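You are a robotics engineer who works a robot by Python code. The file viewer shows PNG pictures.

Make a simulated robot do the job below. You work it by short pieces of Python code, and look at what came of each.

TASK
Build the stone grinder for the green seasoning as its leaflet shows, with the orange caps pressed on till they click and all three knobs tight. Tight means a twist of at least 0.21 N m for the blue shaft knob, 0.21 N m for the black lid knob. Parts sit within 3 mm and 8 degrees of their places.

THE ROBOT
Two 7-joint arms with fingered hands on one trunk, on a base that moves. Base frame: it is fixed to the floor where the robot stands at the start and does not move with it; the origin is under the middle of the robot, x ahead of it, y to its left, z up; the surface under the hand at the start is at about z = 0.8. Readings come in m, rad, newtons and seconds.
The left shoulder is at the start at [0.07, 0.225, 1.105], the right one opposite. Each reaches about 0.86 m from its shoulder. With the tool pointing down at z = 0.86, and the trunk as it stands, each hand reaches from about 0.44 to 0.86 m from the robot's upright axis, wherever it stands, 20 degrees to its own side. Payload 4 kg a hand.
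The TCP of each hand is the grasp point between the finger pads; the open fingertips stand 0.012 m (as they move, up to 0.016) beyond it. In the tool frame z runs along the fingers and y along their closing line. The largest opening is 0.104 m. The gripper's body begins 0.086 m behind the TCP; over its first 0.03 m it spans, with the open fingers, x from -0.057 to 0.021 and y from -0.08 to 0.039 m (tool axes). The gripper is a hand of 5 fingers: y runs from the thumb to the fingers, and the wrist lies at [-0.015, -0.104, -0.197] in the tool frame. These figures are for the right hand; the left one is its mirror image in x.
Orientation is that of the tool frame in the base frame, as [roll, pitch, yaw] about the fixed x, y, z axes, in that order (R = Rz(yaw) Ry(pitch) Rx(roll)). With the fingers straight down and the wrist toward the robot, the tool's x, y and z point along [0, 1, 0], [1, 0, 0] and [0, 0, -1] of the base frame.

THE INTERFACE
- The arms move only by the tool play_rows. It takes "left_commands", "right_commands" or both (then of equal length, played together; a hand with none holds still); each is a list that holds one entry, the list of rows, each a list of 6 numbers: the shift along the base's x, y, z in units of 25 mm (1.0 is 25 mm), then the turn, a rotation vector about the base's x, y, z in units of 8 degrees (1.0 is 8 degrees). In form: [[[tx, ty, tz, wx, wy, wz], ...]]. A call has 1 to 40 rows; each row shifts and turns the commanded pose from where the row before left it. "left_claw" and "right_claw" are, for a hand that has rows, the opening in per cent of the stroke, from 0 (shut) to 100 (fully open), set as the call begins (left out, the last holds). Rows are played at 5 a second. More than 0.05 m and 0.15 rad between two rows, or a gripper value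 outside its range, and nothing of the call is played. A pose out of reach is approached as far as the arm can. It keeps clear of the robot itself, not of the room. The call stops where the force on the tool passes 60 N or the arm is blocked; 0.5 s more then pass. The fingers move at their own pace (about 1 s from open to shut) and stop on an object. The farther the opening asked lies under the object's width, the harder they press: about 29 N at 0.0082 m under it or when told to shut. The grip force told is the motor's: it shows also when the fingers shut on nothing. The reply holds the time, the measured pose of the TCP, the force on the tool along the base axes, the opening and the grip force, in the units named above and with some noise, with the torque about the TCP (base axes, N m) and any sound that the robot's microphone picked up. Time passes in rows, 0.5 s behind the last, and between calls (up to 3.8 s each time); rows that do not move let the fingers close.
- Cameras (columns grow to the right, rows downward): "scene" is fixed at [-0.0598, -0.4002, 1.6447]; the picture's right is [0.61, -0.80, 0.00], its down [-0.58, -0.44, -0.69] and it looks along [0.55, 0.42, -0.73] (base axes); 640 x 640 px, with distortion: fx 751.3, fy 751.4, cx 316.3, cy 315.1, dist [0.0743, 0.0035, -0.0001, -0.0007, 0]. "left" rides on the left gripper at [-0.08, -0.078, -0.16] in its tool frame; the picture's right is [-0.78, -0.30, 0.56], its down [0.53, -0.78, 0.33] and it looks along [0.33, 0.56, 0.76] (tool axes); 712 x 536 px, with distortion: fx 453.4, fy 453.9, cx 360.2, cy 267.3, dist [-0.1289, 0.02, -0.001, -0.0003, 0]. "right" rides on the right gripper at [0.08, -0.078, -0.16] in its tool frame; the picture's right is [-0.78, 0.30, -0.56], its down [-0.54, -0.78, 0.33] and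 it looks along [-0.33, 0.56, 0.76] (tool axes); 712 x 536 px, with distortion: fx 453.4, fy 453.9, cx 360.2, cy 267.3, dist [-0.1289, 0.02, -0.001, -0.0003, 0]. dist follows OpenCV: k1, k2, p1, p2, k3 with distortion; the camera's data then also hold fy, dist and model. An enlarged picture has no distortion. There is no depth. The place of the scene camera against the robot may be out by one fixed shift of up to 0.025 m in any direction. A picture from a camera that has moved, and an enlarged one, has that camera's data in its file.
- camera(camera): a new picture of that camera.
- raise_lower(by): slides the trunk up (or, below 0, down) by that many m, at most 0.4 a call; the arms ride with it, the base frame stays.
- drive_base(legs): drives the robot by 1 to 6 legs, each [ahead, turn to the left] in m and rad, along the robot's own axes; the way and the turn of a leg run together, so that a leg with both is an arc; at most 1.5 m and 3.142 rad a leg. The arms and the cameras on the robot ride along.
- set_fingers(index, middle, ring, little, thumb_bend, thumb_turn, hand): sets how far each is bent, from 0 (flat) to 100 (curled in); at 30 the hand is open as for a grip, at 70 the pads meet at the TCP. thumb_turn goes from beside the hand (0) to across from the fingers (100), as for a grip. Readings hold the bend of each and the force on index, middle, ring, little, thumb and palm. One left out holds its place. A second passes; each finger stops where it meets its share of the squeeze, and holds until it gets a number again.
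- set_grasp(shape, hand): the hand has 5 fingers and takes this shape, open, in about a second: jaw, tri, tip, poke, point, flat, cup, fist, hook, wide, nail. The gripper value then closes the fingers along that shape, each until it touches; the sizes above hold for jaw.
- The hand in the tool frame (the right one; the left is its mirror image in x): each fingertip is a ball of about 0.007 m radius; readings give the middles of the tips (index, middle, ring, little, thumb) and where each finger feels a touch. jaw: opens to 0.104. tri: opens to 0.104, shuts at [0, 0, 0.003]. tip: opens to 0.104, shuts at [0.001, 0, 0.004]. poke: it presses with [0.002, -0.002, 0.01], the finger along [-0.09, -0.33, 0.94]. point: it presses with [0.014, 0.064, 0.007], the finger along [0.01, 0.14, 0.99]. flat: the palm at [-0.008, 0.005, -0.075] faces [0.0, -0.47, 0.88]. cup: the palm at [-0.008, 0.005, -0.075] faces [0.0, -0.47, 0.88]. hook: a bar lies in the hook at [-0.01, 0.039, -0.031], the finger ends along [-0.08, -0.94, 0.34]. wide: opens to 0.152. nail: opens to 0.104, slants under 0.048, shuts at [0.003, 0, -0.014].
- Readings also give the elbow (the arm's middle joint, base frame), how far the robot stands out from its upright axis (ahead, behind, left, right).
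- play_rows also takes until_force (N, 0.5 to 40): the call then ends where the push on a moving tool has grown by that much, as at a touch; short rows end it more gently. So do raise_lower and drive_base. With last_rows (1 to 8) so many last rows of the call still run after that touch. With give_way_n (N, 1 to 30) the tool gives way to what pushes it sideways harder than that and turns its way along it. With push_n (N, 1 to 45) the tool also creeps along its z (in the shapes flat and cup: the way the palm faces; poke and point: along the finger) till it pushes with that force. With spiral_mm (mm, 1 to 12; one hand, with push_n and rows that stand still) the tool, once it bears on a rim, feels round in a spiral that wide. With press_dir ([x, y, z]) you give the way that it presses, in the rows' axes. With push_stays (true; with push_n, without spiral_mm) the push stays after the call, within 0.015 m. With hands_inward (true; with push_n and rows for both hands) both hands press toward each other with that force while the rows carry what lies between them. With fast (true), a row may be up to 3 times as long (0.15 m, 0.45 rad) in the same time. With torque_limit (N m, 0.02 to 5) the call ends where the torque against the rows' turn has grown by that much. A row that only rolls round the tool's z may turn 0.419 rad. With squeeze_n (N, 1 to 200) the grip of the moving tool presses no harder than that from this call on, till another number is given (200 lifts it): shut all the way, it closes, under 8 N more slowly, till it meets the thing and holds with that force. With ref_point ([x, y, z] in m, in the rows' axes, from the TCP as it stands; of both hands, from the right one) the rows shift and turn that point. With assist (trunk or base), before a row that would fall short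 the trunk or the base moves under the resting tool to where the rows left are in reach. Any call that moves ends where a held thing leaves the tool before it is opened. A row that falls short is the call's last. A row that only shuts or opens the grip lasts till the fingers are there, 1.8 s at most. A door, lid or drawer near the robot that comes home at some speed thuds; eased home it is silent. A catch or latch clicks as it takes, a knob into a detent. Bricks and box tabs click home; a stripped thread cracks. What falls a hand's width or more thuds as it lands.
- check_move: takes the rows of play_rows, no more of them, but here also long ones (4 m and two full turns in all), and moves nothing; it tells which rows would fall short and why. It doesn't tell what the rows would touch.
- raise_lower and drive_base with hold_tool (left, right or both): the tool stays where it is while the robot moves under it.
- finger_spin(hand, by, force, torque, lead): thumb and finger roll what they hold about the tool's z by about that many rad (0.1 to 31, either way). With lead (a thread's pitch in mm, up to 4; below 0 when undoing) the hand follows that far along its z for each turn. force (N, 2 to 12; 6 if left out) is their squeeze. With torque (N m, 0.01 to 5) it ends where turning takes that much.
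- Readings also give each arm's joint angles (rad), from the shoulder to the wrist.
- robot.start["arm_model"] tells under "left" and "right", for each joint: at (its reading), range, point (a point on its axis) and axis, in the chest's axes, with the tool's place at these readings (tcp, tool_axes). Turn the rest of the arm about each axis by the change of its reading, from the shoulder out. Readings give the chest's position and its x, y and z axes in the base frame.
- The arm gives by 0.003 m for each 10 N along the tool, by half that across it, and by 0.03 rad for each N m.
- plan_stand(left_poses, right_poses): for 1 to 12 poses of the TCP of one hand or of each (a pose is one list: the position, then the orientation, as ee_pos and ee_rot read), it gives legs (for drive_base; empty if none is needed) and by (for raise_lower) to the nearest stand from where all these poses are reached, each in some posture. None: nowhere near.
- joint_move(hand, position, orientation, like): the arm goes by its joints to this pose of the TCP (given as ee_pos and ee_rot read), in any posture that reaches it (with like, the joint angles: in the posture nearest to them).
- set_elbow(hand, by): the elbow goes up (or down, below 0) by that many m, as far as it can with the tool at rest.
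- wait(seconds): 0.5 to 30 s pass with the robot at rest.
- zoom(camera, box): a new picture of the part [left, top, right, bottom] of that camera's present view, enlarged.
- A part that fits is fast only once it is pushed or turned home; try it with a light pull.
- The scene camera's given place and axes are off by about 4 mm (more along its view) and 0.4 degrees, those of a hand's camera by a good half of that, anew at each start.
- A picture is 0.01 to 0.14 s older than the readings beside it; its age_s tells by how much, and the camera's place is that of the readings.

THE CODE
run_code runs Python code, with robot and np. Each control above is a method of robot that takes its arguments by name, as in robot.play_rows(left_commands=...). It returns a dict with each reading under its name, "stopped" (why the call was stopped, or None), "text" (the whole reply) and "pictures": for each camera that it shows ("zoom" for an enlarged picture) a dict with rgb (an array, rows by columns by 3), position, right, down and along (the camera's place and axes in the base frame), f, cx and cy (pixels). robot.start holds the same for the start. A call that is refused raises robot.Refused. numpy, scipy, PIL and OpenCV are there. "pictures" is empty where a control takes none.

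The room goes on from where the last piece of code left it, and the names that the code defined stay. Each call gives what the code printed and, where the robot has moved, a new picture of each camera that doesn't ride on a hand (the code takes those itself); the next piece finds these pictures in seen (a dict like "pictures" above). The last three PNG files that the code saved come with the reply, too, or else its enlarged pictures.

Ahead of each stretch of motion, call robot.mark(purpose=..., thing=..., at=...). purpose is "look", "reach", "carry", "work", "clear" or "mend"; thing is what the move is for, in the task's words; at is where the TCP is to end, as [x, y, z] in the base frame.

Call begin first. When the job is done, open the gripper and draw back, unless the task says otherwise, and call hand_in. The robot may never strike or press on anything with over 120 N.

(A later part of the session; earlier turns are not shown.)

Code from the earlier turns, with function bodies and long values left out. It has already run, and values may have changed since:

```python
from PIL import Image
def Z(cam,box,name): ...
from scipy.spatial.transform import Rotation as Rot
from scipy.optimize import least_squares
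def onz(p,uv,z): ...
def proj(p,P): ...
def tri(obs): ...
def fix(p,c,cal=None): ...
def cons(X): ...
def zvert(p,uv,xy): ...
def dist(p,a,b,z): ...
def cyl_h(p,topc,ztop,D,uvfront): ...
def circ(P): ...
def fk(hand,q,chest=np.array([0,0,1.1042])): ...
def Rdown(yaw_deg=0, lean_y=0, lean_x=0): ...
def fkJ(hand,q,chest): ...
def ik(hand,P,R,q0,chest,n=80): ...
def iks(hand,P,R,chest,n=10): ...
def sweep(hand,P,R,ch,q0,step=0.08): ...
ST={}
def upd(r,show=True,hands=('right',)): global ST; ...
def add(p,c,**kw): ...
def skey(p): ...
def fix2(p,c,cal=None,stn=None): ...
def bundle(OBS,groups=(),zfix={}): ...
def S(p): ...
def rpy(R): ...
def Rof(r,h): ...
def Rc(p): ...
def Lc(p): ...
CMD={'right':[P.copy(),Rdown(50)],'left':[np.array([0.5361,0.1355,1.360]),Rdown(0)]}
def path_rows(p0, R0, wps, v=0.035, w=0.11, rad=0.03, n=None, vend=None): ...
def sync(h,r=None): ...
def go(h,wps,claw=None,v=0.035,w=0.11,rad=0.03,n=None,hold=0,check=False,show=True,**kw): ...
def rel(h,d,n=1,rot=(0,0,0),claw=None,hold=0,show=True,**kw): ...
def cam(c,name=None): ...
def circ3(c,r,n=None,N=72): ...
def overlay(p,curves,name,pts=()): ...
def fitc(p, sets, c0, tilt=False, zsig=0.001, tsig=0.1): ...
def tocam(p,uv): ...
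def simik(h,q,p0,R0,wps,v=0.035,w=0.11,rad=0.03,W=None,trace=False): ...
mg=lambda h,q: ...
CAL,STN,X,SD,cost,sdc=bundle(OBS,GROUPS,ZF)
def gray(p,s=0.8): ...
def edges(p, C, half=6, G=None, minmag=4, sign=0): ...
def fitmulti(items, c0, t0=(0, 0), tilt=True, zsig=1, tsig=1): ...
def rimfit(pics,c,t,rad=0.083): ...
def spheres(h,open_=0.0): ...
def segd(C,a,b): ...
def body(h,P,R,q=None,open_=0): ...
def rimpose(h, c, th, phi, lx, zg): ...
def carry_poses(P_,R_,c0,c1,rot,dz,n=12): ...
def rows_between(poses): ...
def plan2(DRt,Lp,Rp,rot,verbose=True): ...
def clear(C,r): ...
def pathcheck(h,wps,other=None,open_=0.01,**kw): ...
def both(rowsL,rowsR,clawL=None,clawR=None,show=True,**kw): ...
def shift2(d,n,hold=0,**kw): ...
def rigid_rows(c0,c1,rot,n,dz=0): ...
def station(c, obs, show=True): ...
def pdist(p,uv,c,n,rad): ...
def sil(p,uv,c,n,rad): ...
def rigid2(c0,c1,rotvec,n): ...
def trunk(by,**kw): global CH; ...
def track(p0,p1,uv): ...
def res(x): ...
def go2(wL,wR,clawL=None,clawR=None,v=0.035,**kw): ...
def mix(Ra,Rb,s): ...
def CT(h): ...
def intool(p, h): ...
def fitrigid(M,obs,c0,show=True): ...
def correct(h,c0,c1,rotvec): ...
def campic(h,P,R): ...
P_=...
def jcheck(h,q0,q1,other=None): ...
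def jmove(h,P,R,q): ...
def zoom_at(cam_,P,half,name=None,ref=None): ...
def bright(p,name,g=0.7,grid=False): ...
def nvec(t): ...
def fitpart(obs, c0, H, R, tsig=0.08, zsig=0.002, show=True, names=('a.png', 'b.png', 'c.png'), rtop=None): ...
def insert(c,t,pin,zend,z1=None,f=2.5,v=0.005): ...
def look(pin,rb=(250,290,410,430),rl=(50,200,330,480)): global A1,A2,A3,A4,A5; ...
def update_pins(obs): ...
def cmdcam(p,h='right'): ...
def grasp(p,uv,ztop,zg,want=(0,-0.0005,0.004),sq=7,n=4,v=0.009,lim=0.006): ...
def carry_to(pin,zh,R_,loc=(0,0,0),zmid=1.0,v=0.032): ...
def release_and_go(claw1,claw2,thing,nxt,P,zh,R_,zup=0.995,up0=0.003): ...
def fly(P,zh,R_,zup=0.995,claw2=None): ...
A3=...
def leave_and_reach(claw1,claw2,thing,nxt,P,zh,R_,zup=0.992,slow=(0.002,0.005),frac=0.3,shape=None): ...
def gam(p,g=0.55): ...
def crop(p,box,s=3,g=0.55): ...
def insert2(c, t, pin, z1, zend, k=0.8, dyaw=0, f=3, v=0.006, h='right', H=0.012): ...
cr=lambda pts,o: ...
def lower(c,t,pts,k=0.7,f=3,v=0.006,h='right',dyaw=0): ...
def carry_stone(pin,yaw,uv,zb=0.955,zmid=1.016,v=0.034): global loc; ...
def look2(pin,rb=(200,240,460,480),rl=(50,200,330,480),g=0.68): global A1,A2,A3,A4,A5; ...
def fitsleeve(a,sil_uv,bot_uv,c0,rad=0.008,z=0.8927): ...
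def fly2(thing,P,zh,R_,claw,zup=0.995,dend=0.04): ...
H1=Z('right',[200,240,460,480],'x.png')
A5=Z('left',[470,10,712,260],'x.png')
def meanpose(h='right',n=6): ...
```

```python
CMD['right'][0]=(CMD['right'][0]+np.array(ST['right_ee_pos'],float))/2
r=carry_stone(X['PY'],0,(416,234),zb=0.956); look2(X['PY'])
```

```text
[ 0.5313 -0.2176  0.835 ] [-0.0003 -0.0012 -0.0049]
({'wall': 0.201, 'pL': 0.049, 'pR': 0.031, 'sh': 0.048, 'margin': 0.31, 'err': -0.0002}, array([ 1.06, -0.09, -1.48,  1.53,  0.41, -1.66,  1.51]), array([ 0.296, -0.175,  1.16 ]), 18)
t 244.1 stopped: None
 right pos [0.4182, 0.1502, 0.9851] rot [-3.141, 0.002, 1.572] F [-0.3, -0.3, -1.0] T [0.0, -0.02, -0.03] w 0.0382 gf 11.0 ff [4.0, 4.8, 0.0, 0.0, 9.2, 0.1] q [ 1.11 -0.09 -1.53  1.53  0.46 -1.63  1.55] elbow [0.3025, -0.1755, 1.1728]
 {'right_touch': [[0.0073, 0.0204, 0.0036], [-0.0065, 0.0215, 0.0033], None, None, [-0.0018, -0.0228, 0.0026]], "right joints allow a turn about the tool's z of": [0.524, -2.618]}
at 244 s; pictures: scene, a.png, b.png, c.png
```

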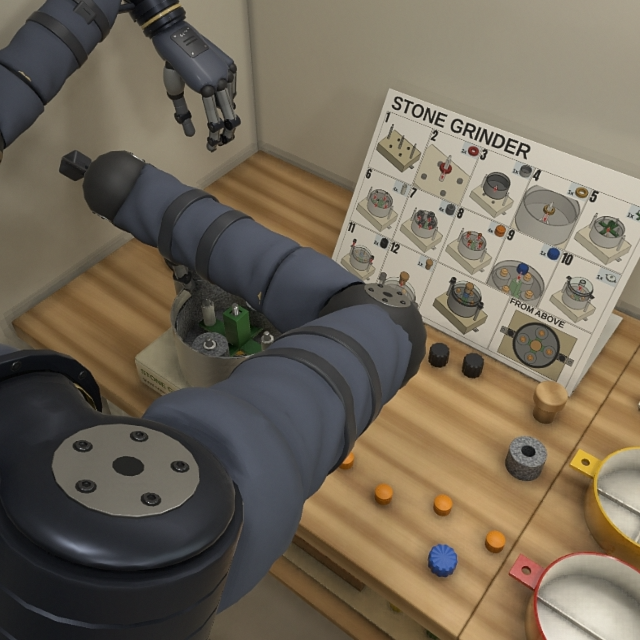

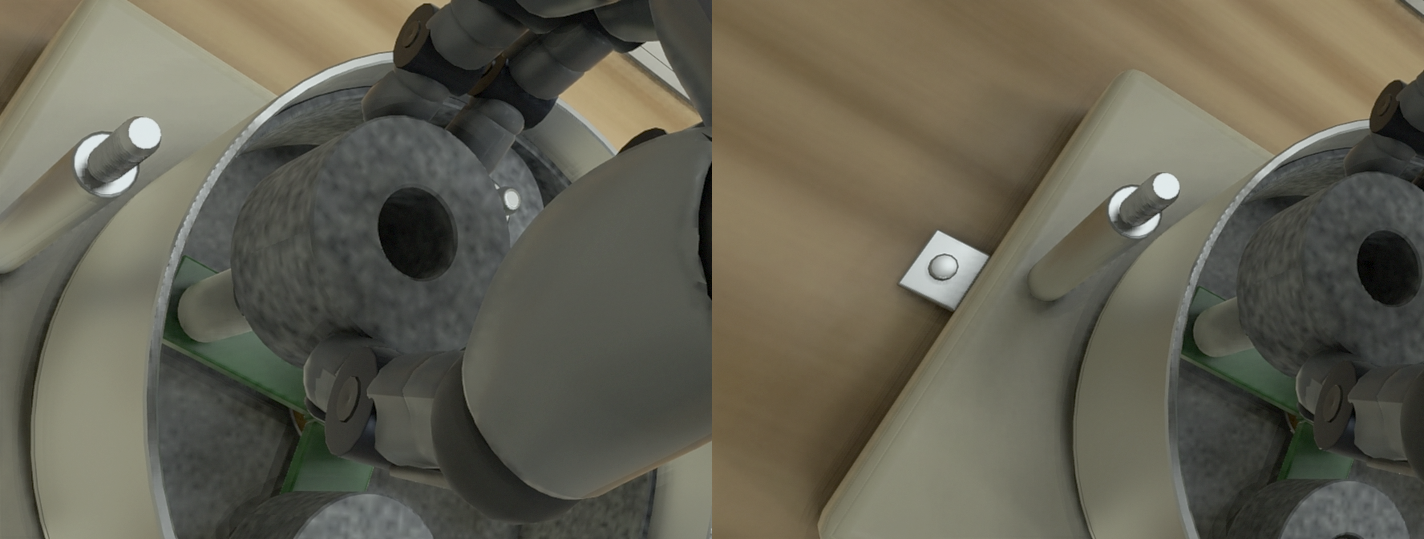

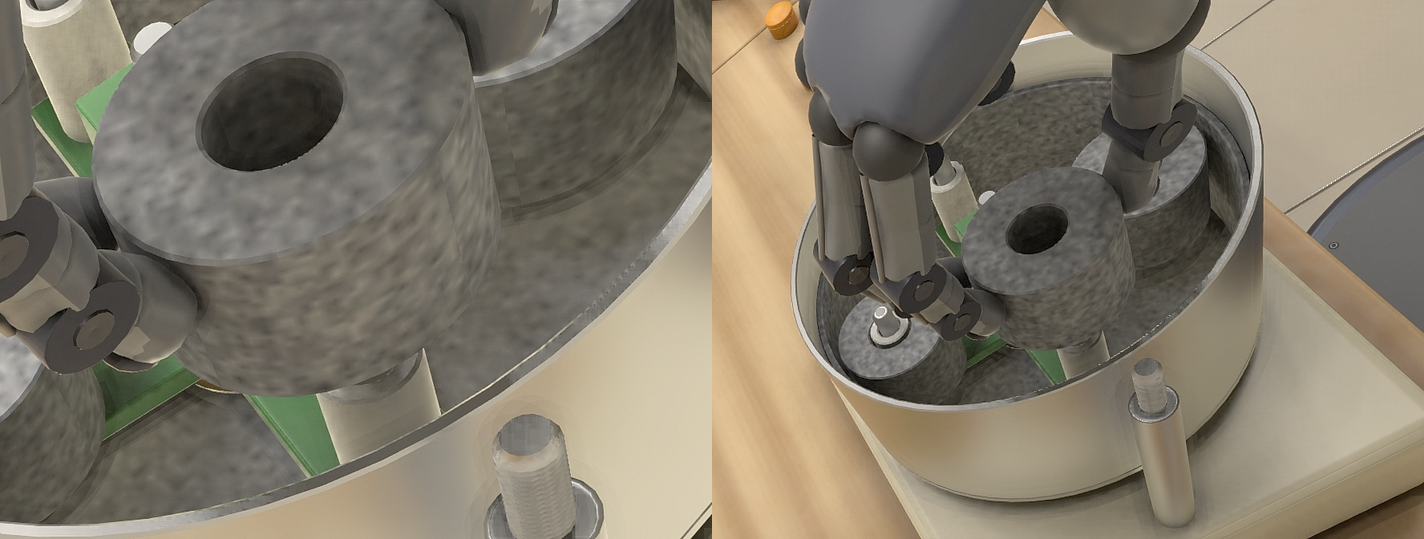

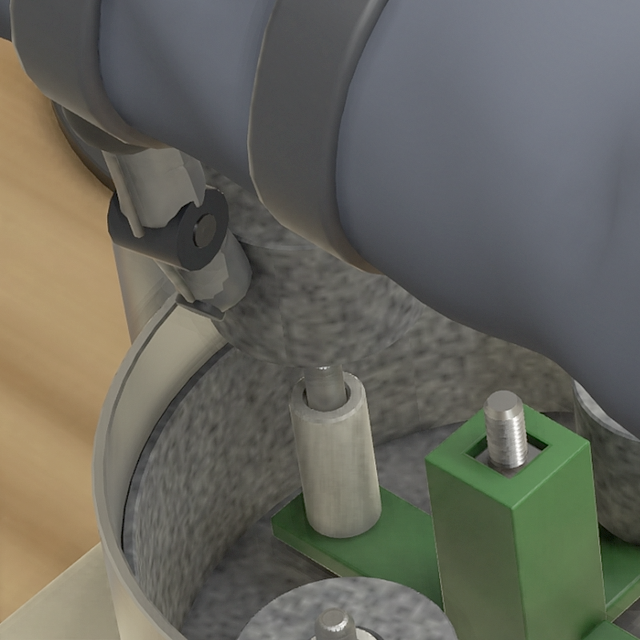

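```python
lmL={'MY':(227,157),'MX':(420,141),'PY':(361,318),'PX':(169,313),'shaft':(277,199),'postL':(434,368),'postR':(152,41)}
update_pins([(A5,'L',lmL),(A4,'S',{'shaft':(503,402),'MX':(334,617)})])
c,t=fitpart([(A1,'R',{'lm':{'postL':(145,132),'PX':(511,199)},'topc':(418,233),'bot':(0.023,[(232,255),(240,215),(243,312),(280,356)],0.0005),'cyl':('PY',0.008,[(200,282),(222,272),(212,341),(240,334)])}),(A5,'L',{'lm':{'PX':(169,313),'postL':(434,368)}}),
 (A4,'S',{'lm':{'shaft':(503,402),'MX':(334,617)},'bot':(0.023,[(240,348),(290,364),(340,364),(390,345)],0.0005)}),
 (A3,'L',{'lm':{'postL':(526,436),'shaft':(153,38)},'top2':(0.009,[(196,132),(285,52),(348,88),(255,171)]),'top':(0.0225,[(94,160),(122,226),(200,258),(330,231),(440,138)]),'bot':(0.023,[(215,382),(290,395),(370,378),(450,322),(495,255)],0.0005)})],np.r_[X['PY'][:2],0.956],0.034,0.023,tsig=0.2)
print(X['PY'])
def fitsleeve2(obs,c0,rad=0.008,z=0.8927):
    def res(x):
        cc=np.r_[x[:2],z]; o=[]
        for a,su,bu,tu in obs:
            if su: o.append(sil(a,su,cc,nvec(x[2:4]),rad)*0.0003*a['f']/np.linalg.norm(cc-a['position']))
            if bu: o.append(pdist(a,bu,cc+[0,0,0.0003],x[2:4],rad))
            if tu: o.append(proj(a,cc+0.0365*nvec(x[2:4]))[0]-tu)
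        return np.r_[np.concatenate(o),x[2:4]/0.015]
    s=least_squares(res,np.r_[c0[:2],0,0],x_scale=0.001); top=np.r_[s.x[:2],z]+0.0365*nvec(s.x[2:4]); print('sleeve top',top,'tilt',np.degrees(s.x[2:]),s.fun.round(1)); return top
sl=fitsleeve2([(fix2(A1,'R'),[(200,282),(222,272),(212,341),(240,334)],[(178,312)],None),(fix2(A3,'L'),[(319,405),(335,460),(428,360),(440,410)],None,None),(fix2(A4,'S'),[(290,410),(306,515),(367,400),(380,500)],[(345,538)],None)],X['PY'])
```

```text
cross turn 0.0 deg shift [0.0003 0.0003] res [-0.4  1.6  1.4  0.2 -0.4  0.1 -0.1 -1.1 -0.8 -0.9  0.9 -0.4 -0.4  1.  -0.9 -1.5  0.1  1. ]
bottom [0.4183 0.1491 0.9578] tilt [0.5 0.2] sd [0.21 0.2  0.18] [0.3 0.4]
  R lm [0, 2, 1, 0] | R topc [0, -1] | R bot [0, 0, 0, -1] | R cyl [-1, 0, -1, 0] | L lm [-1, -1, 0, -1] | S lm [-1, -1, 0, 1] | S bot [-2, -2, 0, 1] | L lm [0, 0, 1, 2] | L top2 [1, -1, 3, 2] | L top [0, 0, 0, -1, 0] | L bot [-2, 0, 1, -1, 1]
[0.4165 0.1495 0.9394]
sleeve top [0.4164 0.1494 0.9292] tilt [ 0.2235 -0.051 ] [-1.  -0.1 -0.5  0.2 -0.1  0.1  2.5  0.7 -0.1  0.3  0.9  0.2 -1.   0.5  0.3 -0.1]
at 244 s; pictures: none, as the robot has not moved
```

```python
print(CMD['right'][0])
r=lower(c,t,[(0.4165,0.1488,0.950),(0.4164,0.1493,0.934),(0.4164,0.1494,0.908)])
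look2(X['PY'])
```

```text
[0.4176 0.1488 0.9861]
t 246.4 stopped: stopped in row 8 (right hand): the force on the tool changed by as much as was asked; the commanded pose now lies on the row's line, as far along as the tool got
 right pos [0.4161, 0.1506, 0.9558] rot [3.141, 0.006, 1.572] F [-0.9, 0.8, -0.4] T [0.0, 0.01, 0.04] w 0.0375 gf 10.7 ff [4.6, 6.0, 0.0, 0.0, 9.5, 0.0] q [ 1.06 -0.09 -1.56  1.49  0.41 -1.59  1.56] elbow [0.2943, -0.1748, 1.1607]
 {'right_touch': [[0.0067, 0.0199, 0.0039], [-0.0084, 0.0208, 0.0033], None, None, [-0.0005, -0.0241, 0.003]], "right joints allow a turn about the tool's z of": [0.524, -2.618], 'stopped in row 8 (right hand)': "the force on the tool changed by as much as was asked; the commanded pose now lies on the row's line, as far along as the tool got"}
part bottom now about 0.9275
at 246 s; pictures: scene, a.png, b.png, c.png
```

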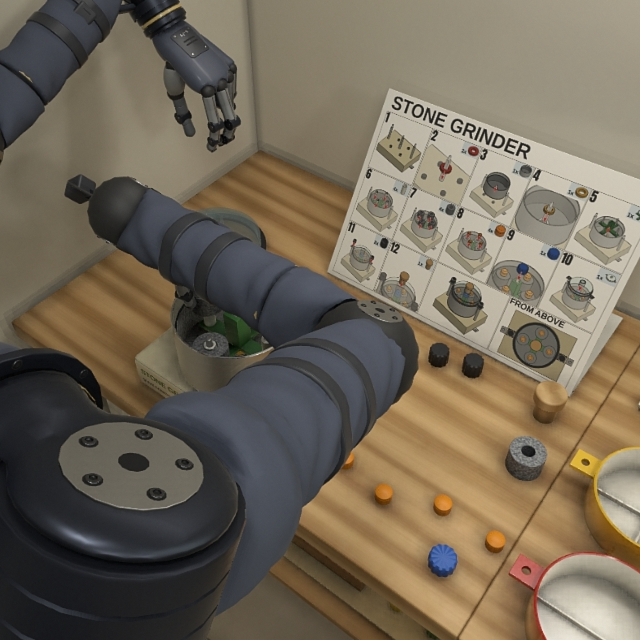

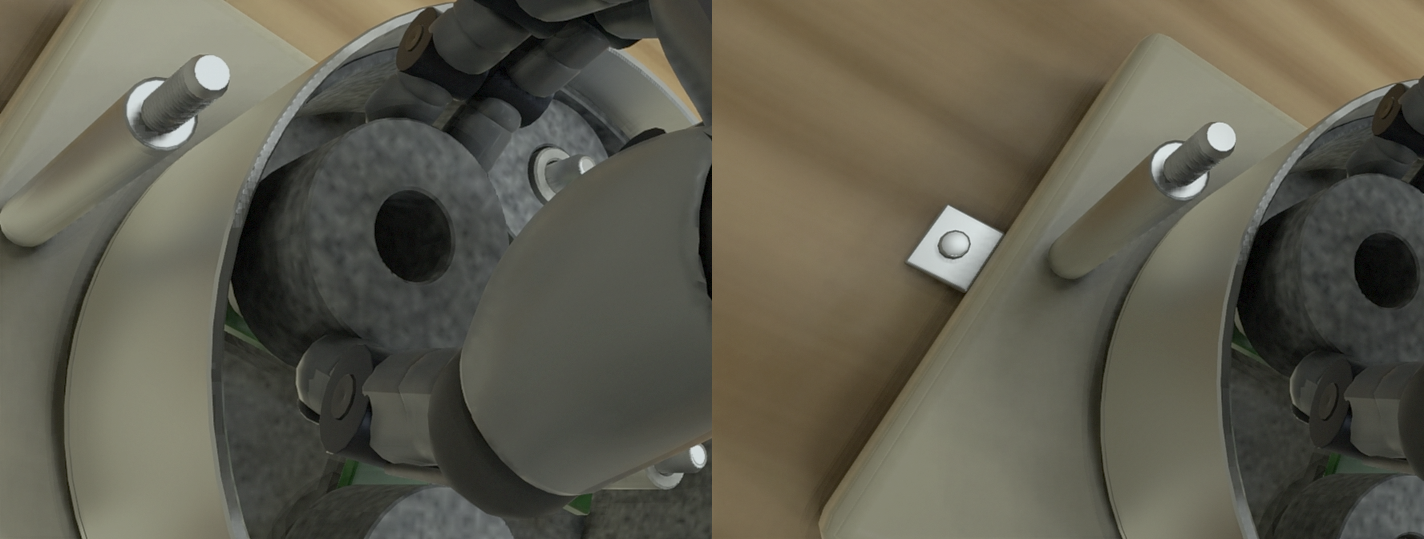

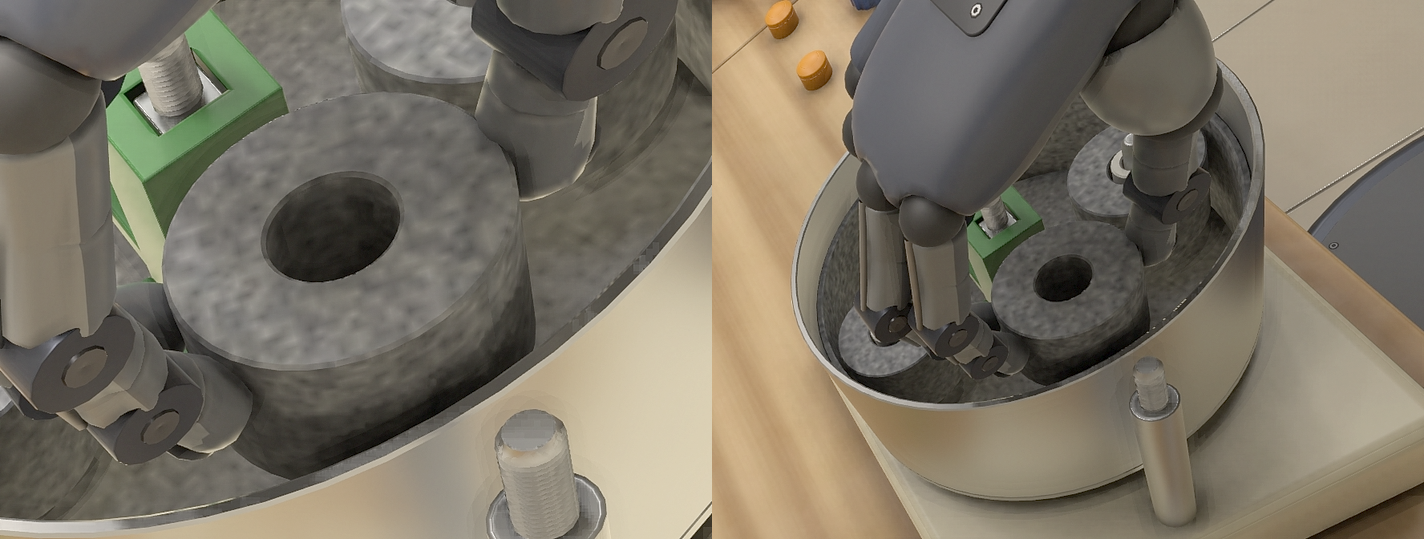

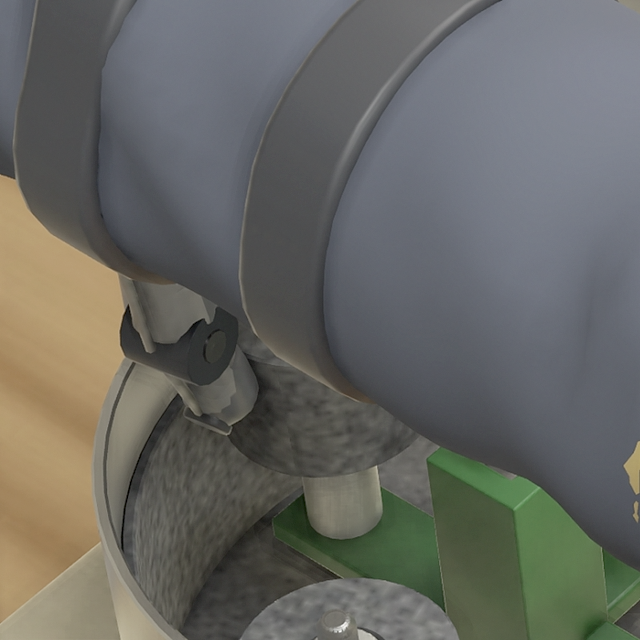

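```python
c,t=fitpart([(A1,'R',{'lm':{'postL':(211,71),'MY':(698,457)},'topc':(415,236),'bot':(0.023,[(243,312),(280,358)],0.0005)}),(A5,'L',{'lm':{'postL':(434,368)}}),
 (A4,'S',{'lm':{'MX':(335,619)},'bot':(0.023,[(250,460),(290,476),(340,476),(390,459)],0.0005)}),
 (A3,'L',{'lm':{'postL':(529,431)},'top2':(0.009,[(261,243),(345,171),(403,208),(320,282)]),'top':(0.0225,[(167,270),(195,333),(270,364),(390,340),(490,255),(512,170),(400,94)])})],np.r_[X['PY'][:2],0.9275],0.034,0.023,tsig=0.2)
sl=fitsleeve2([(fix2(A4,'S'),[(303,485),(307,515),(379,475),(382,505)],[(345,539)],None)],X['PY'])
```

```text
bottom [0.4167 0.1493 0.9273] tilt [ 1.  -1.5] sd [0.34 0.49 0.22] [0.9 0.6]
  R lm [0, 0, 0, -3] | R topc [1, -1] | R bot [-3, -1] | L lm [1, -3] | S lm [-1, -1] | S bot [0, 1, 0, 0] | L lm [0, 1] | L top2 [1, 2, 1, 2] | L top [-3, 1, 2, -1, -3, 2, 0]
sleeve top [0.4164 0.149  0.9292] tilt [0.2685 0.3053] [-0.   0.5  0.7 -0.3 -0.   0.3  0.4]
at 246 s; pictures: none, as the robot has not moved
```

```python
robot.mark(purpose='clear',thing='stone roller',at=(CMD['right'][0]+[0,0,0.003]).round(3).tolist())
r=rel('right',[0,0,0],n=1,claw=48)
Z('left',[470,10,712,260],'a.png')
```

```text
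t 247.9 stopped: None
 right pos [0.4147, 0.1486, 0.956] rot [3.139, 0.006, 1.571] F [-0.3, 0.5, -1.0] T [-0.01, -0.02, 0.0] w 0.0494 gf 0.0 ff [0.1, 0.0, 0.0, 0.1, 0.1, 0.0] q [ 1.06 -0.09 -1.56  1.49  0.41 -1.59  1.56] elbow [0.2943, -0.1748, 1.1607]
 {'right_mean force': [0.09, 0.27, -0.5], "right joints allow a turn about the tool's z of": [0.524, -2.618]}
at 248 s; pictures: scene, a.png
```

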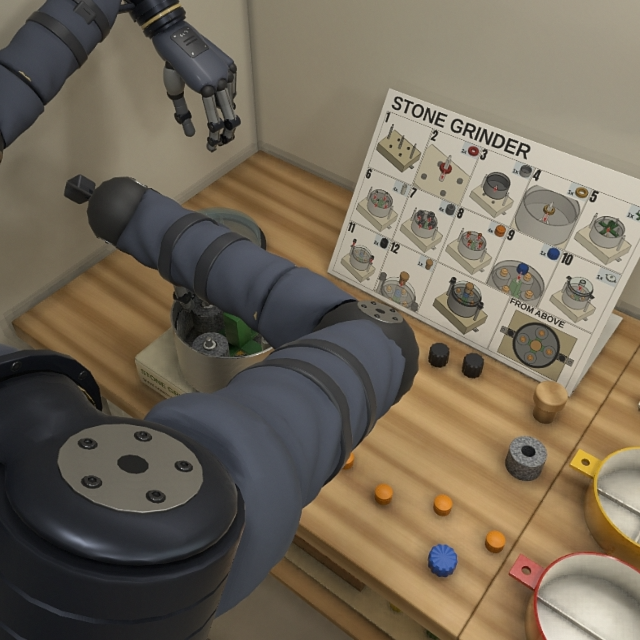

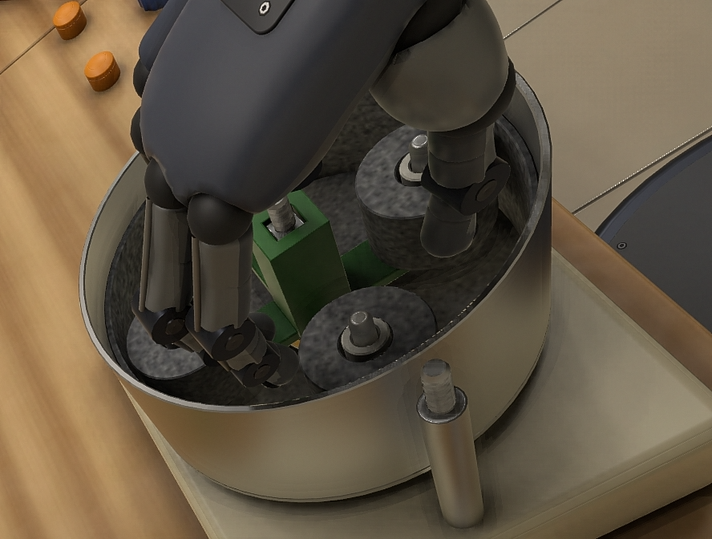

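```python
CMD['right'][0]=np.array([0.4155,0.1495,0.956])
r=fly2('stone roller',X['st4'],0.864,Rdown(5),61)
H1=Z('right',[200,240,460,480],'x.png'); A5=Z('left',[470,10,712,260],'x.png')
Image.fromarray(np.hstack([gam(H1,0.65),gam(A5,0.75)])).save('a.png'); cam('right','b.png')
```

```text
({'wall': 0.2, 'pL': 0.047, 'pR': 0.01, 'sh': 0.031, 'margin': 0.31, 'err': -0.0003}, array([ 0.98,  0.88, -1.5 ,  1.49,  0.65, -0.68,  0.94]), array([ 0.197, -0.467,  1.192]), 18)
t 251.9 stopped: None
 right pos [0.531, -0.2817, 0.8652] rot [-3.139, 0.004, 1.663] F [-0.3, 0.2, -0.4] T [0.0, 0.0, -0.03] w 0.0657 gf 0.1 ff [0.1, 0.0, 0.0, 0.1, 0.0, 0.1] q [ 0.98  0.88 -1.5   1.49  0.65 -0.68  0.94] elbow [0.1984, -0.467, 1.1912]
 {"right joints allow a turn about the tool's z of": [2.443, -0.349]}
at 252 s; pictures: scene, x.png, a.png, b.png
```

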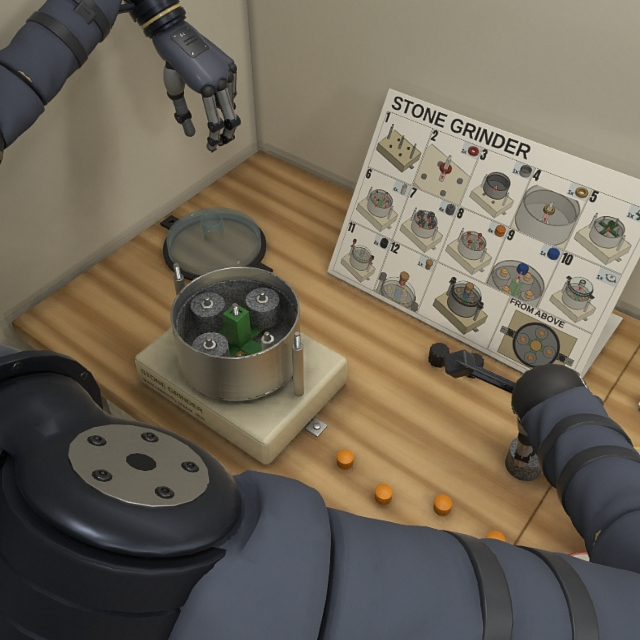

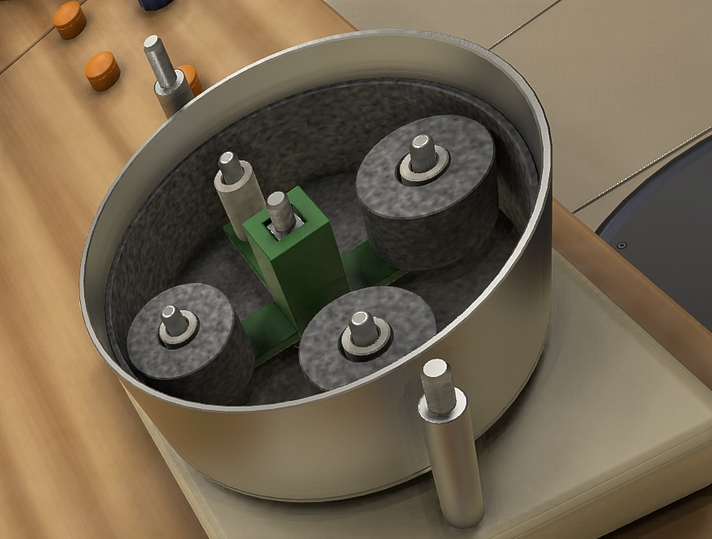

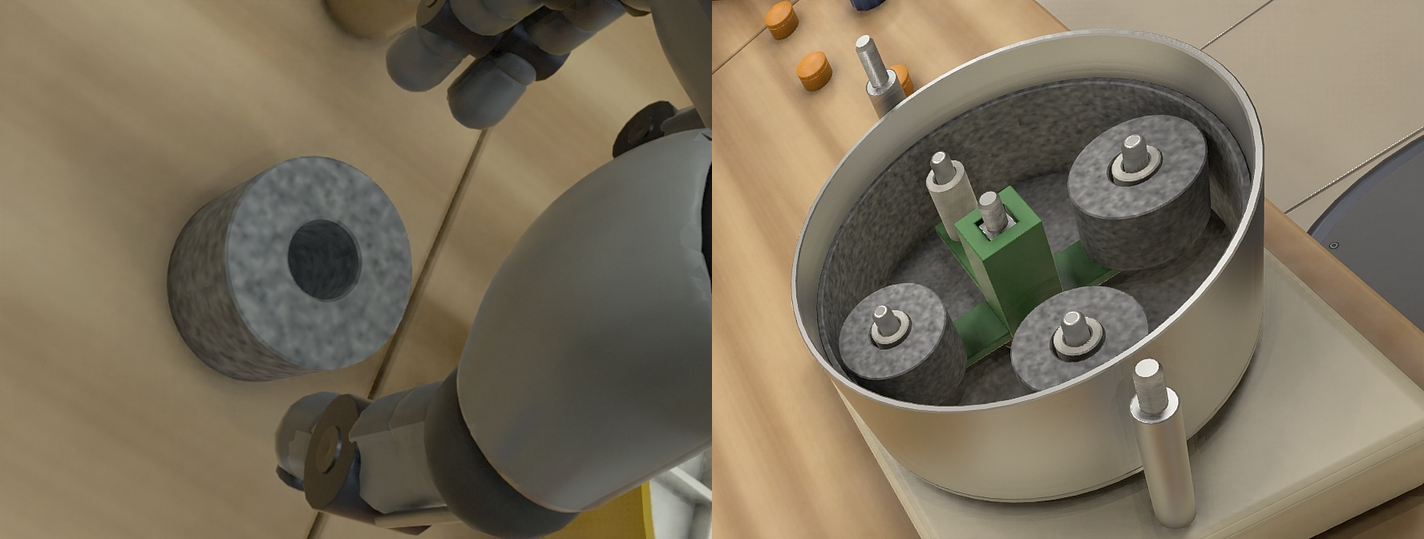

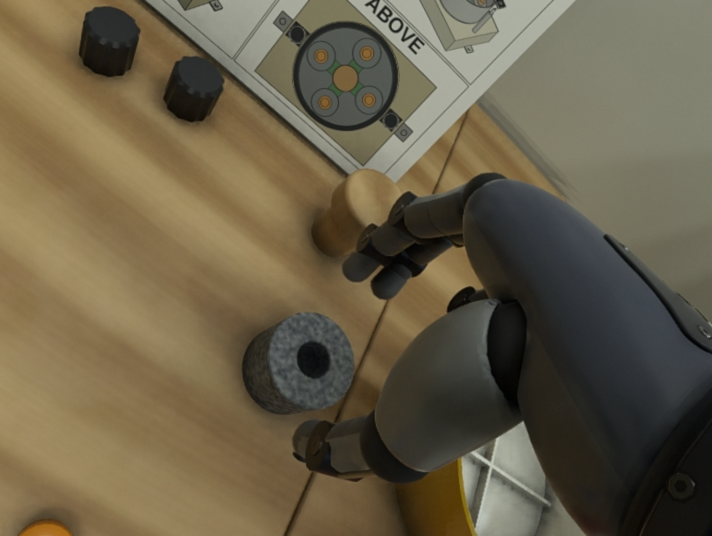

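```python
KN1=Z('right',[60,0,240,135],'b.png'); PL1=Z('right',[290,150,450,270],'c.png'); KN1c=cmdcam(KN1); PL1c=cmdcam(PL1)
r=grasp(H1,(325,260),0.8345,0.831,want=(0.0003,0,0.004),sq=11,n=4)
G1=Z('right',[200,240,460,480],'a.png')
```

```text
thing at [ 0.5308 -0.2814  0.8345] shift [-0.0007  0.0004]
t 256.0 stopped: None
 right pos [0.533, -0.2817, 0.8316] rot [-3.139, 0.004, 1.663] F [-0.2, 0.4, 0.0] T [0.01, -0.02, -0.02] w 0.0389 gf 10.8 ff [5.3, 4.0, 0.1, 0.0, 9.6, 0.1] q [ 0.92  0.83 -1.49  1.4   0.6  -0.62  0.95] elbow [0.1991, -0.4532, 1.1759]
 {'right_mean force': [0.15, 0.02, -0.07], 'right_touch': [[0.0073, 0.0201, 0.0039], [-0.0068, 0.018, 0.0027], None, None, [0.0011, -0.0253, 0.0032]], "right joints allow a turn about the tool's z of": [2.269, -0.349]}
[[0.0089, 0.0238, 0.0045], [-0.0087, 0.0247, 0.0033], [-0.0251, -0.0056, -0.0645], [-0.0351, -0.0072, -0.069], [0.0003, -0.03, 0.0035]]
at 256 s; pictures: scene, b.png, c.png, a.png
```

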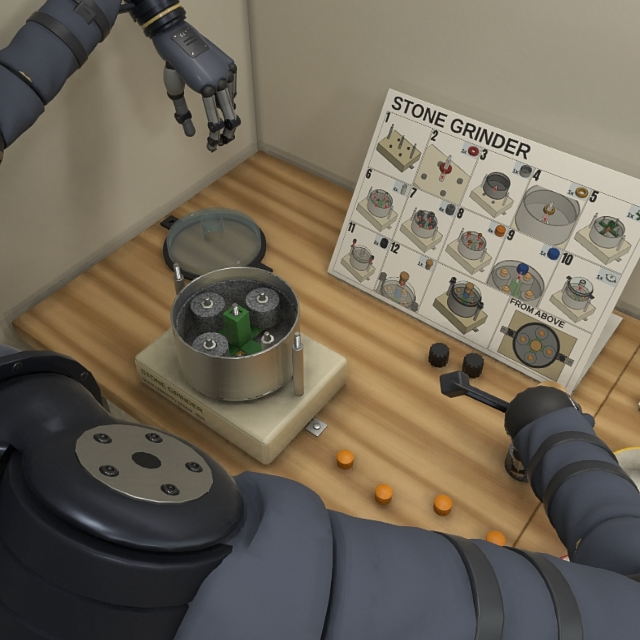

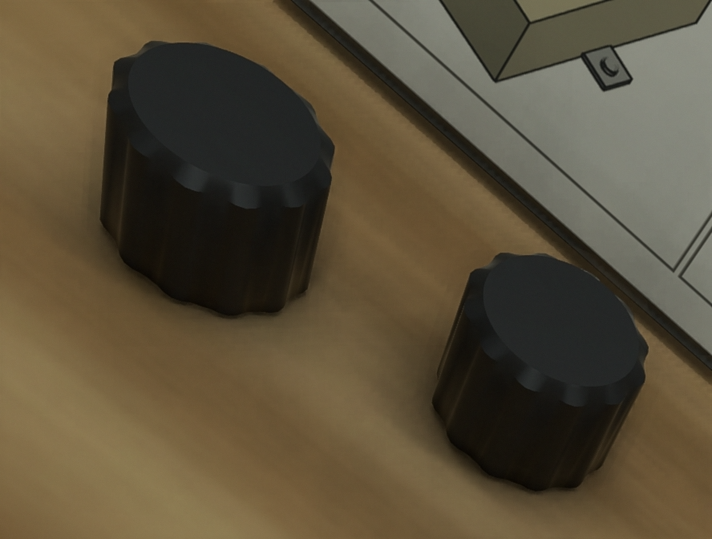

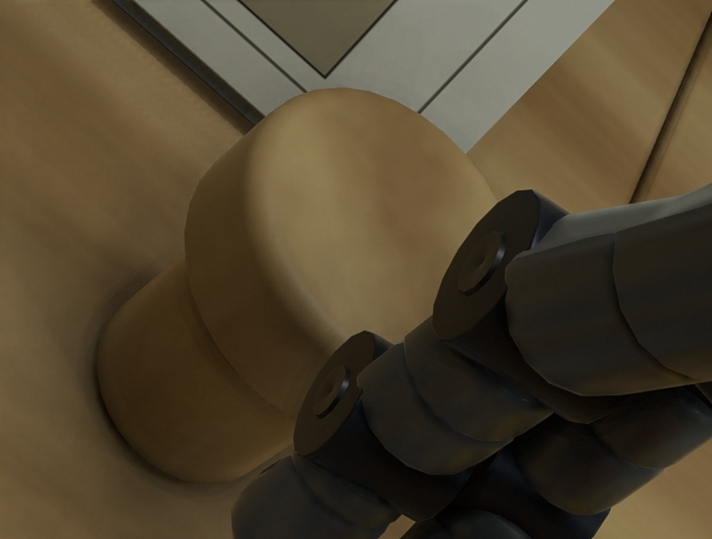

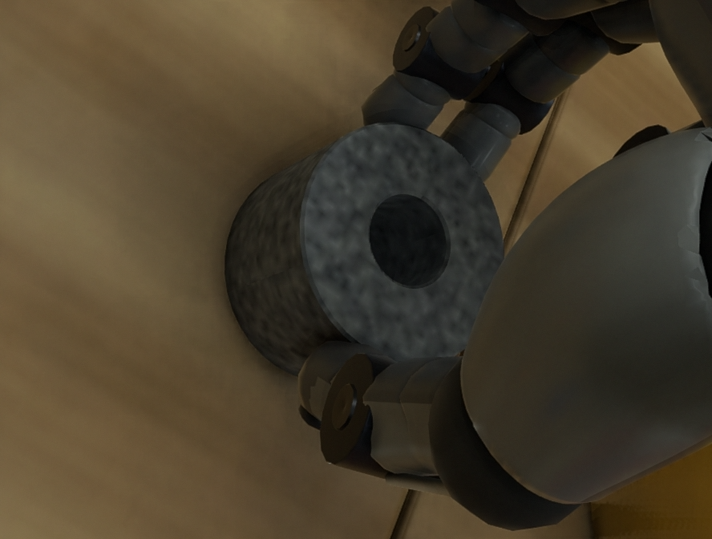

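```python
r=carry_stone(X['MY'],6,(410,241),zb=0.955,zmid=1.018); look2(X['MY'])
```

```text
[ 0.5281 -0.282   0.835 ] [-0.0001 -0.0028 -0.004 ]
({'wall': 0.312, 'pL': 0.146, 'pR': 0.037, 'sh': 0.056, 'margin': 0.42, 'err': -0.0002}, array([ 1.11,  0.26, -1.52,  1.86,  0.49, -1.55,  1.46]), array([ 0.301, -0.289,  1.176]), 17)
t 259.9 stopped: None
 right pos [0.4191, 0.0479, 0.9868] rot [3.141, 0.002, 1.677] F [0.4, 0.3, -1.8] T [0.0, -0.02, 0.02] w 0.0385 gf 10.8 ff [6.4, 4.3, 0.0, 0.0, 10.2, 0.0] q [ 1.12  0.26 -1.53  1.86  0.49 -1.56  1.47] elbow [0.304, -0.2935, 1.1776]
 {'right_touch': [[0.0086, 0.0191, 0.0037], [-0.0069, 0.0197, 0.0035], None, None, [0.0016, -0.0251, 0.0032]], "right joints allow a turn about the tool's z of": [1.745, -4.014]}
at 260 s; pictures: scene, a.png, b.png, c.png
```

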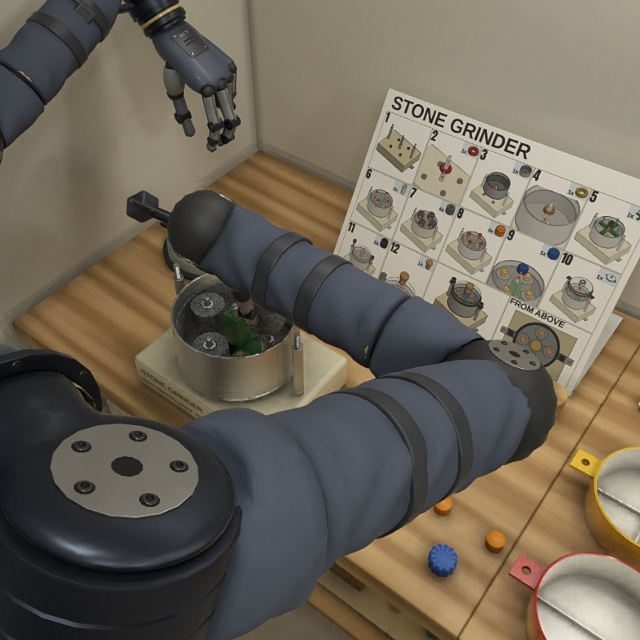

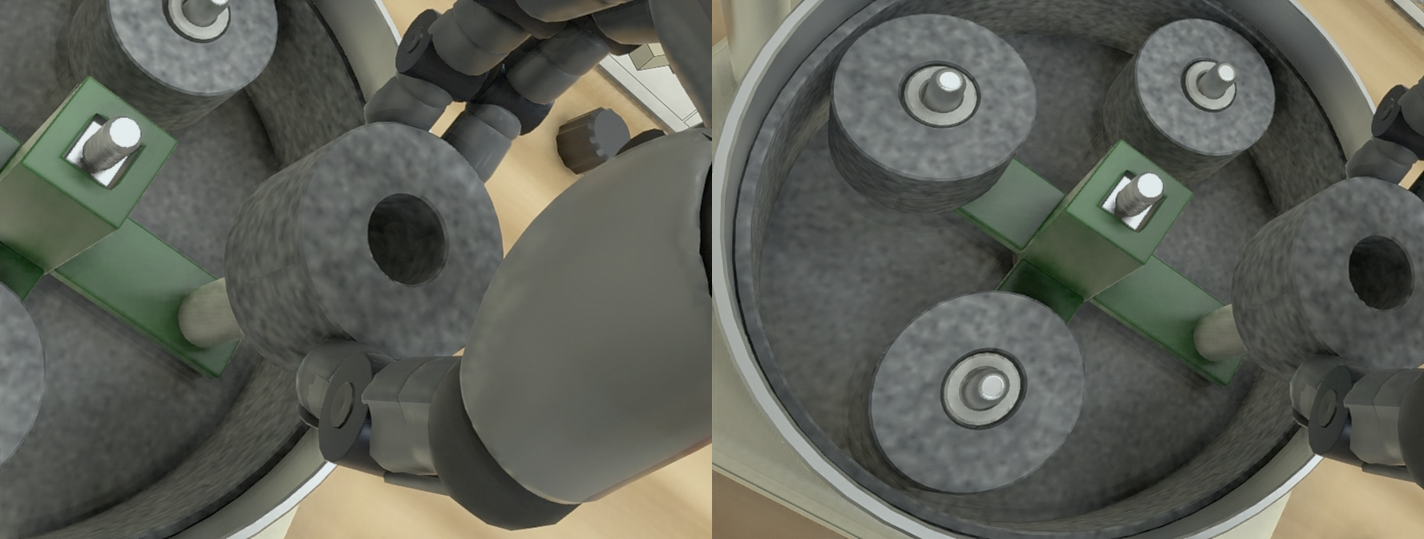

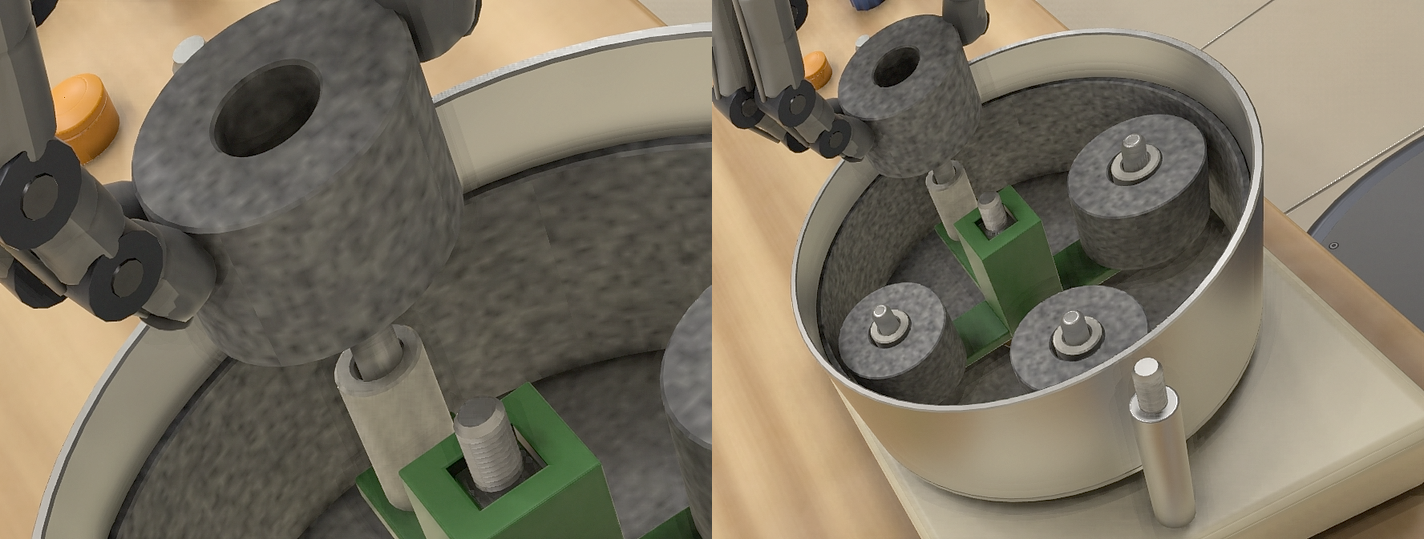

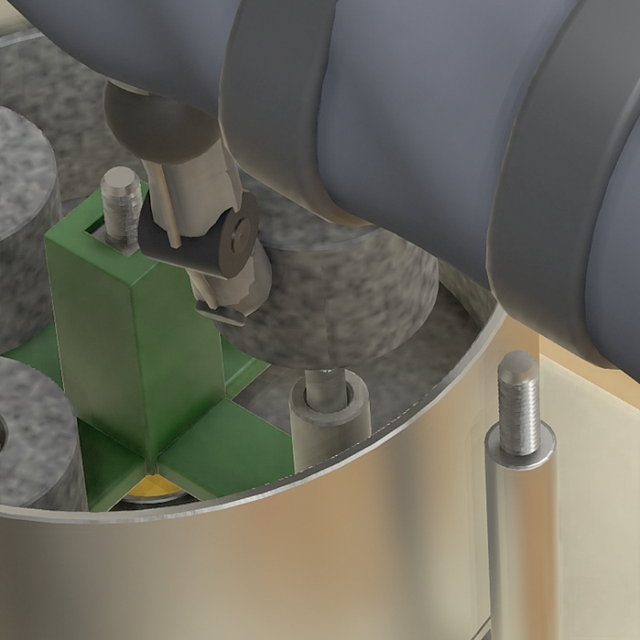

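```python
lmR={'PY':(949-712,80),'PX':(1226-712,72),'MX':(992-712,386),'shaft':(1150-712,184)}
lmL={'MX':(420,140),'PY':(361,317),'PX':(169,312),'shaft':(277,199),'postL':(434,368)}
lmS={'shaft':(119,177),'postR':(518,361)}
update_pins([(A2,'R',lmR),(A5,'L',lmL),(A4,'S',lmS)])
c,t=fitpart([(A1,'R',{'lm':{'shaft':(125,132)},'topc':(408,239),'bot':(0.023,[(225,262),(232,220),(238,318),(275,362)],0.0005)}),(A2,'R',{'lm':lmR}),(A5,'L',{'lm':lmL}),
 (A4,'S',{'lm':lmS,'bot':(0.023,[(250,355),(300,369),(350,367),(400,347),(432,310)],0.0005)}),
 (A3,'L',{'lm':{'shaft':(477,411),'postR':(188,49)},'top2':(0.009,[(210,130),(292,59),(325,85),(245,157)]),'top':(0.0225,[(134,175),(160,217),(215,230),(300,207),(380,145),(418,70)]),'bot':(0.023,[(235,357),(285,366),(340,352),(420,298),(460,235)],0.0005)})],np.r_[X['MY'][:2],0.956],0.034,0.023,tsig=0.2)
print(X['MY'])
sl=fitsleeve2([(fix2(A1,'R'),[(200,288),(220,279),(212,346),(238,337)],[(179,318)],None),(fix2(A3,'L'),[(342,400),(382,490),(425,355),(447,410)],None,(376,361)),(fix2(A4,'S'),[(291,420),(295,465),(370,410),(371,430)],None,(329,398))],X['MY'])
```

```text
cross turn -0.0 deg shift [-0.0002 -0.0002] res [-0.3 -0.  -0.1 -0.7  0.4  0.1  0.   0.3  0.8  0.4 -0.5 -0.  -0.1 -0.7 -1.6  0.2  0.7 -0.1  0.8  0.2 -0.7 -0.4]
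bottom [0.4181 0.0454 0.9581] tilt [-3.5 -0.6] sd [0.25 0.22 0.2 ] [0.5 0.5]
  R lm [0, -1] | R topc [-2, -5] | R bot [1, 3, 0, -1] | R lm [0, 0, 0, -1, 0, 1, 0, 1] | L lm [1, -1, 0, -1, -1, -1, -1, -1, 1, 0] | S lm [1, 0, -1, 0] | S bot [-2, -1, 1, 2, -1] | L lm [0, 1, 1, 1] | L top2 [3, 0, 0, 0] | L top [1, 1, -1, 1, 3, 5] | L bot [-1, 0, -1, 0, 2]
[0.4161 0.0449 0.9394]
sleeve top [0.4168 0.045  0.9292] tilt [-0.5728 -0.1141] [-1.8 -1.2 -0.5 -1.8  0.2  0.6  0.4 -1.3 -0.6 -0.2 -4.5  0.2  0.5 -0.4 -1.  -0.3 -6.8 -0.7 -0.1]
at 260 s; pictures: none, as the robot has not moved
```

```python
obs=[(A1,'R',{'lm':{'shaft':(125,132)},'topc':(408,239),'top':(0.0225,[(300,215),(385,123),(470,165),(502,240),(335,325)]),'bot':(0.023,[(225,262),(232,220),(238,318),(275,362)],0.0005)}),(A2,'R',{'lm':lmR}),(A5,'L',{'lm':lmL}),
 (A4,'S',{'lm':lmS,'bot':(0.023,[(250,355),(300,369),(350,367),(400,347),(432,310)],0.0005)}),
 (A3,'L',{'lm':{'shaft':(477,411),'postR':(188,49)},'top2':(0.009,[(210,130),(292,59),(325,85),(245,157)]),'top':(0.0225,[(134,175),(160,217),(215,230),(300,207),(380,145)]),'bot':(0.023,[(235,357),(285,366),(340,352),(420,298),(460,235)],0.0005)})]
c,t=fitpart(obs,np.r_[X['MY'][:2],0.956],0.034,0.023,tsig=0.2)
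for P_,cn,nm in((A1,'R','a.png'),(A3,'L','b.png'),(A4,'S','c.png')):
    overlay(fix2(P_,cn),[circ3(c,0.023,t,90),circ3(c+nvec(t)*0.034,0.0225,t,90),circ3(c+nvec(t)*0.034,0.009,t,50),circ3(sl,0.008,(0,0),40)],nm)
```

```text
bottom [0.418  0.0455 0.958 ] tilt [-2.9 -0.3] sd [0.28 0.23 0.21] [0.5 0.4]
  R lm [0, 0] | R topc [-2, -3] | R top [-3, -1, -1, -1, 1] | R bot [0, 3, -2, -2] | R lm [0, 0, 0, 0, 0, 1, 0, 1] | L lm [1, -1, 0, -1, -1, -1, -1, -1, 1, 0] | S lm [1, 0, -1, 0] | S bot [-2, -2, 0, 1, -1] | L lm [0, 1, 1, 2] | L top2 [3, 0, 0, 0] | L top [1, 1, 0, 2, 5] | L bot [-1, 0, -1, 0, 2]
at 260 s; pictures: a.png, b.png, c.png
```

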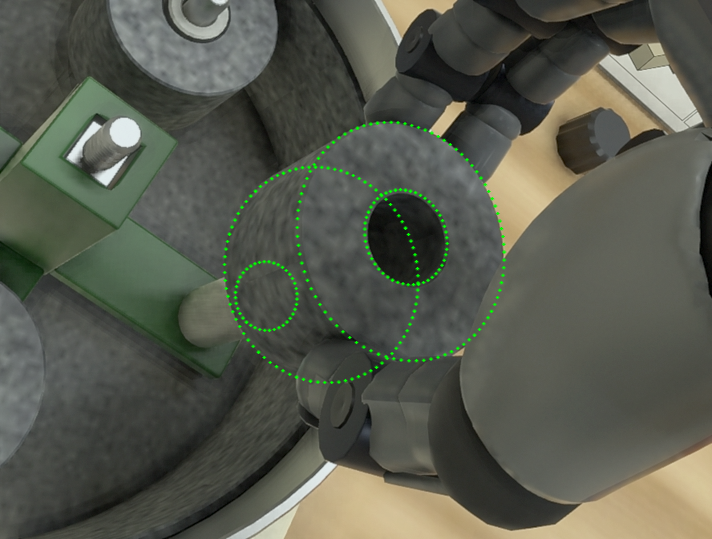

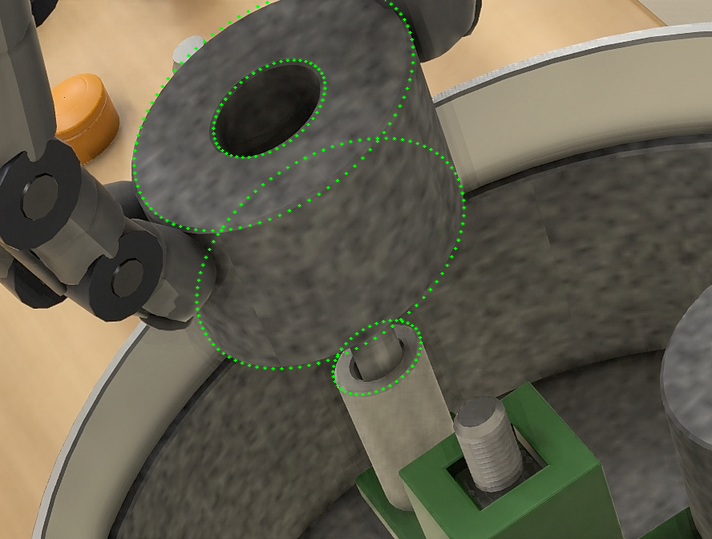

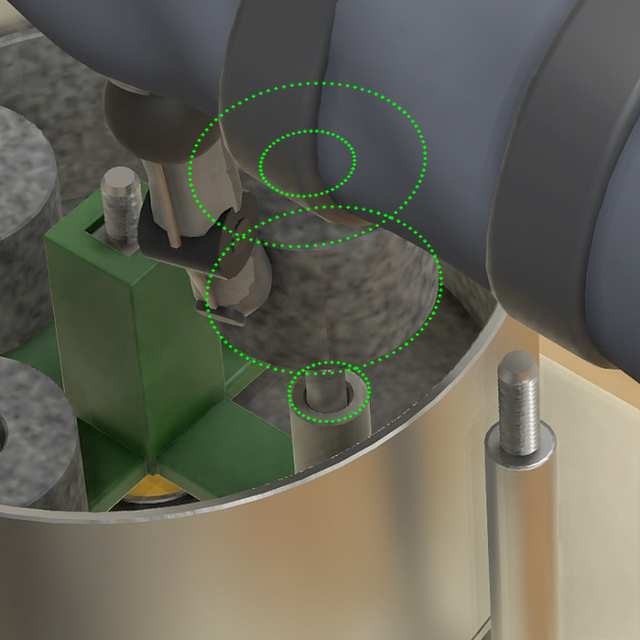

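```python
r=lower(c,t,[(0.4168,0.0456,0.950),(0.4168,0.0451,0.934),(0.4168,0.0450,0.908)],k=0.6)
look2(X['MY'])
```

```text
t 262.9 stopped: stopped in row 11 (right hand): the force on the tool changed by as much as was asked; the commanded pose now lies on the row's line, as far along as the tool got
 right pos [0.4178, 0.0469, 0.9406] rot [-3.141, -0.025, 1.679] F [-1.7, 1.7, -1.2] T [-0.01, 0.0, 0.04] w 0.0362 gf 11.2 ff [6.2, 6.9, 0.0, 0.0, 10.4, 0.0] q [ 1.05  0.27 -1.59  1.8   0.41 -1.44  1.5 ] elbow [0.2916, -0.2954, 1.1577]
 {'right_touch': [[0.0083, 0.0182, 0.0042], [-0.0068, 0.0178, 0.0044], None, None, [-0.0001, -0.0251, 0.0029]], "right joints allow a turn about the tool's z of": [1.92, -1.222], 'stopped in row 11 (right hand)': "the force on the tool changed by as much as was asked; the commanded pose now lies on the row's line, as far along as the tool got"}
part bottom now about 0.9126
at 263 s; pictures: scene, a.png, b.png, c.png
```

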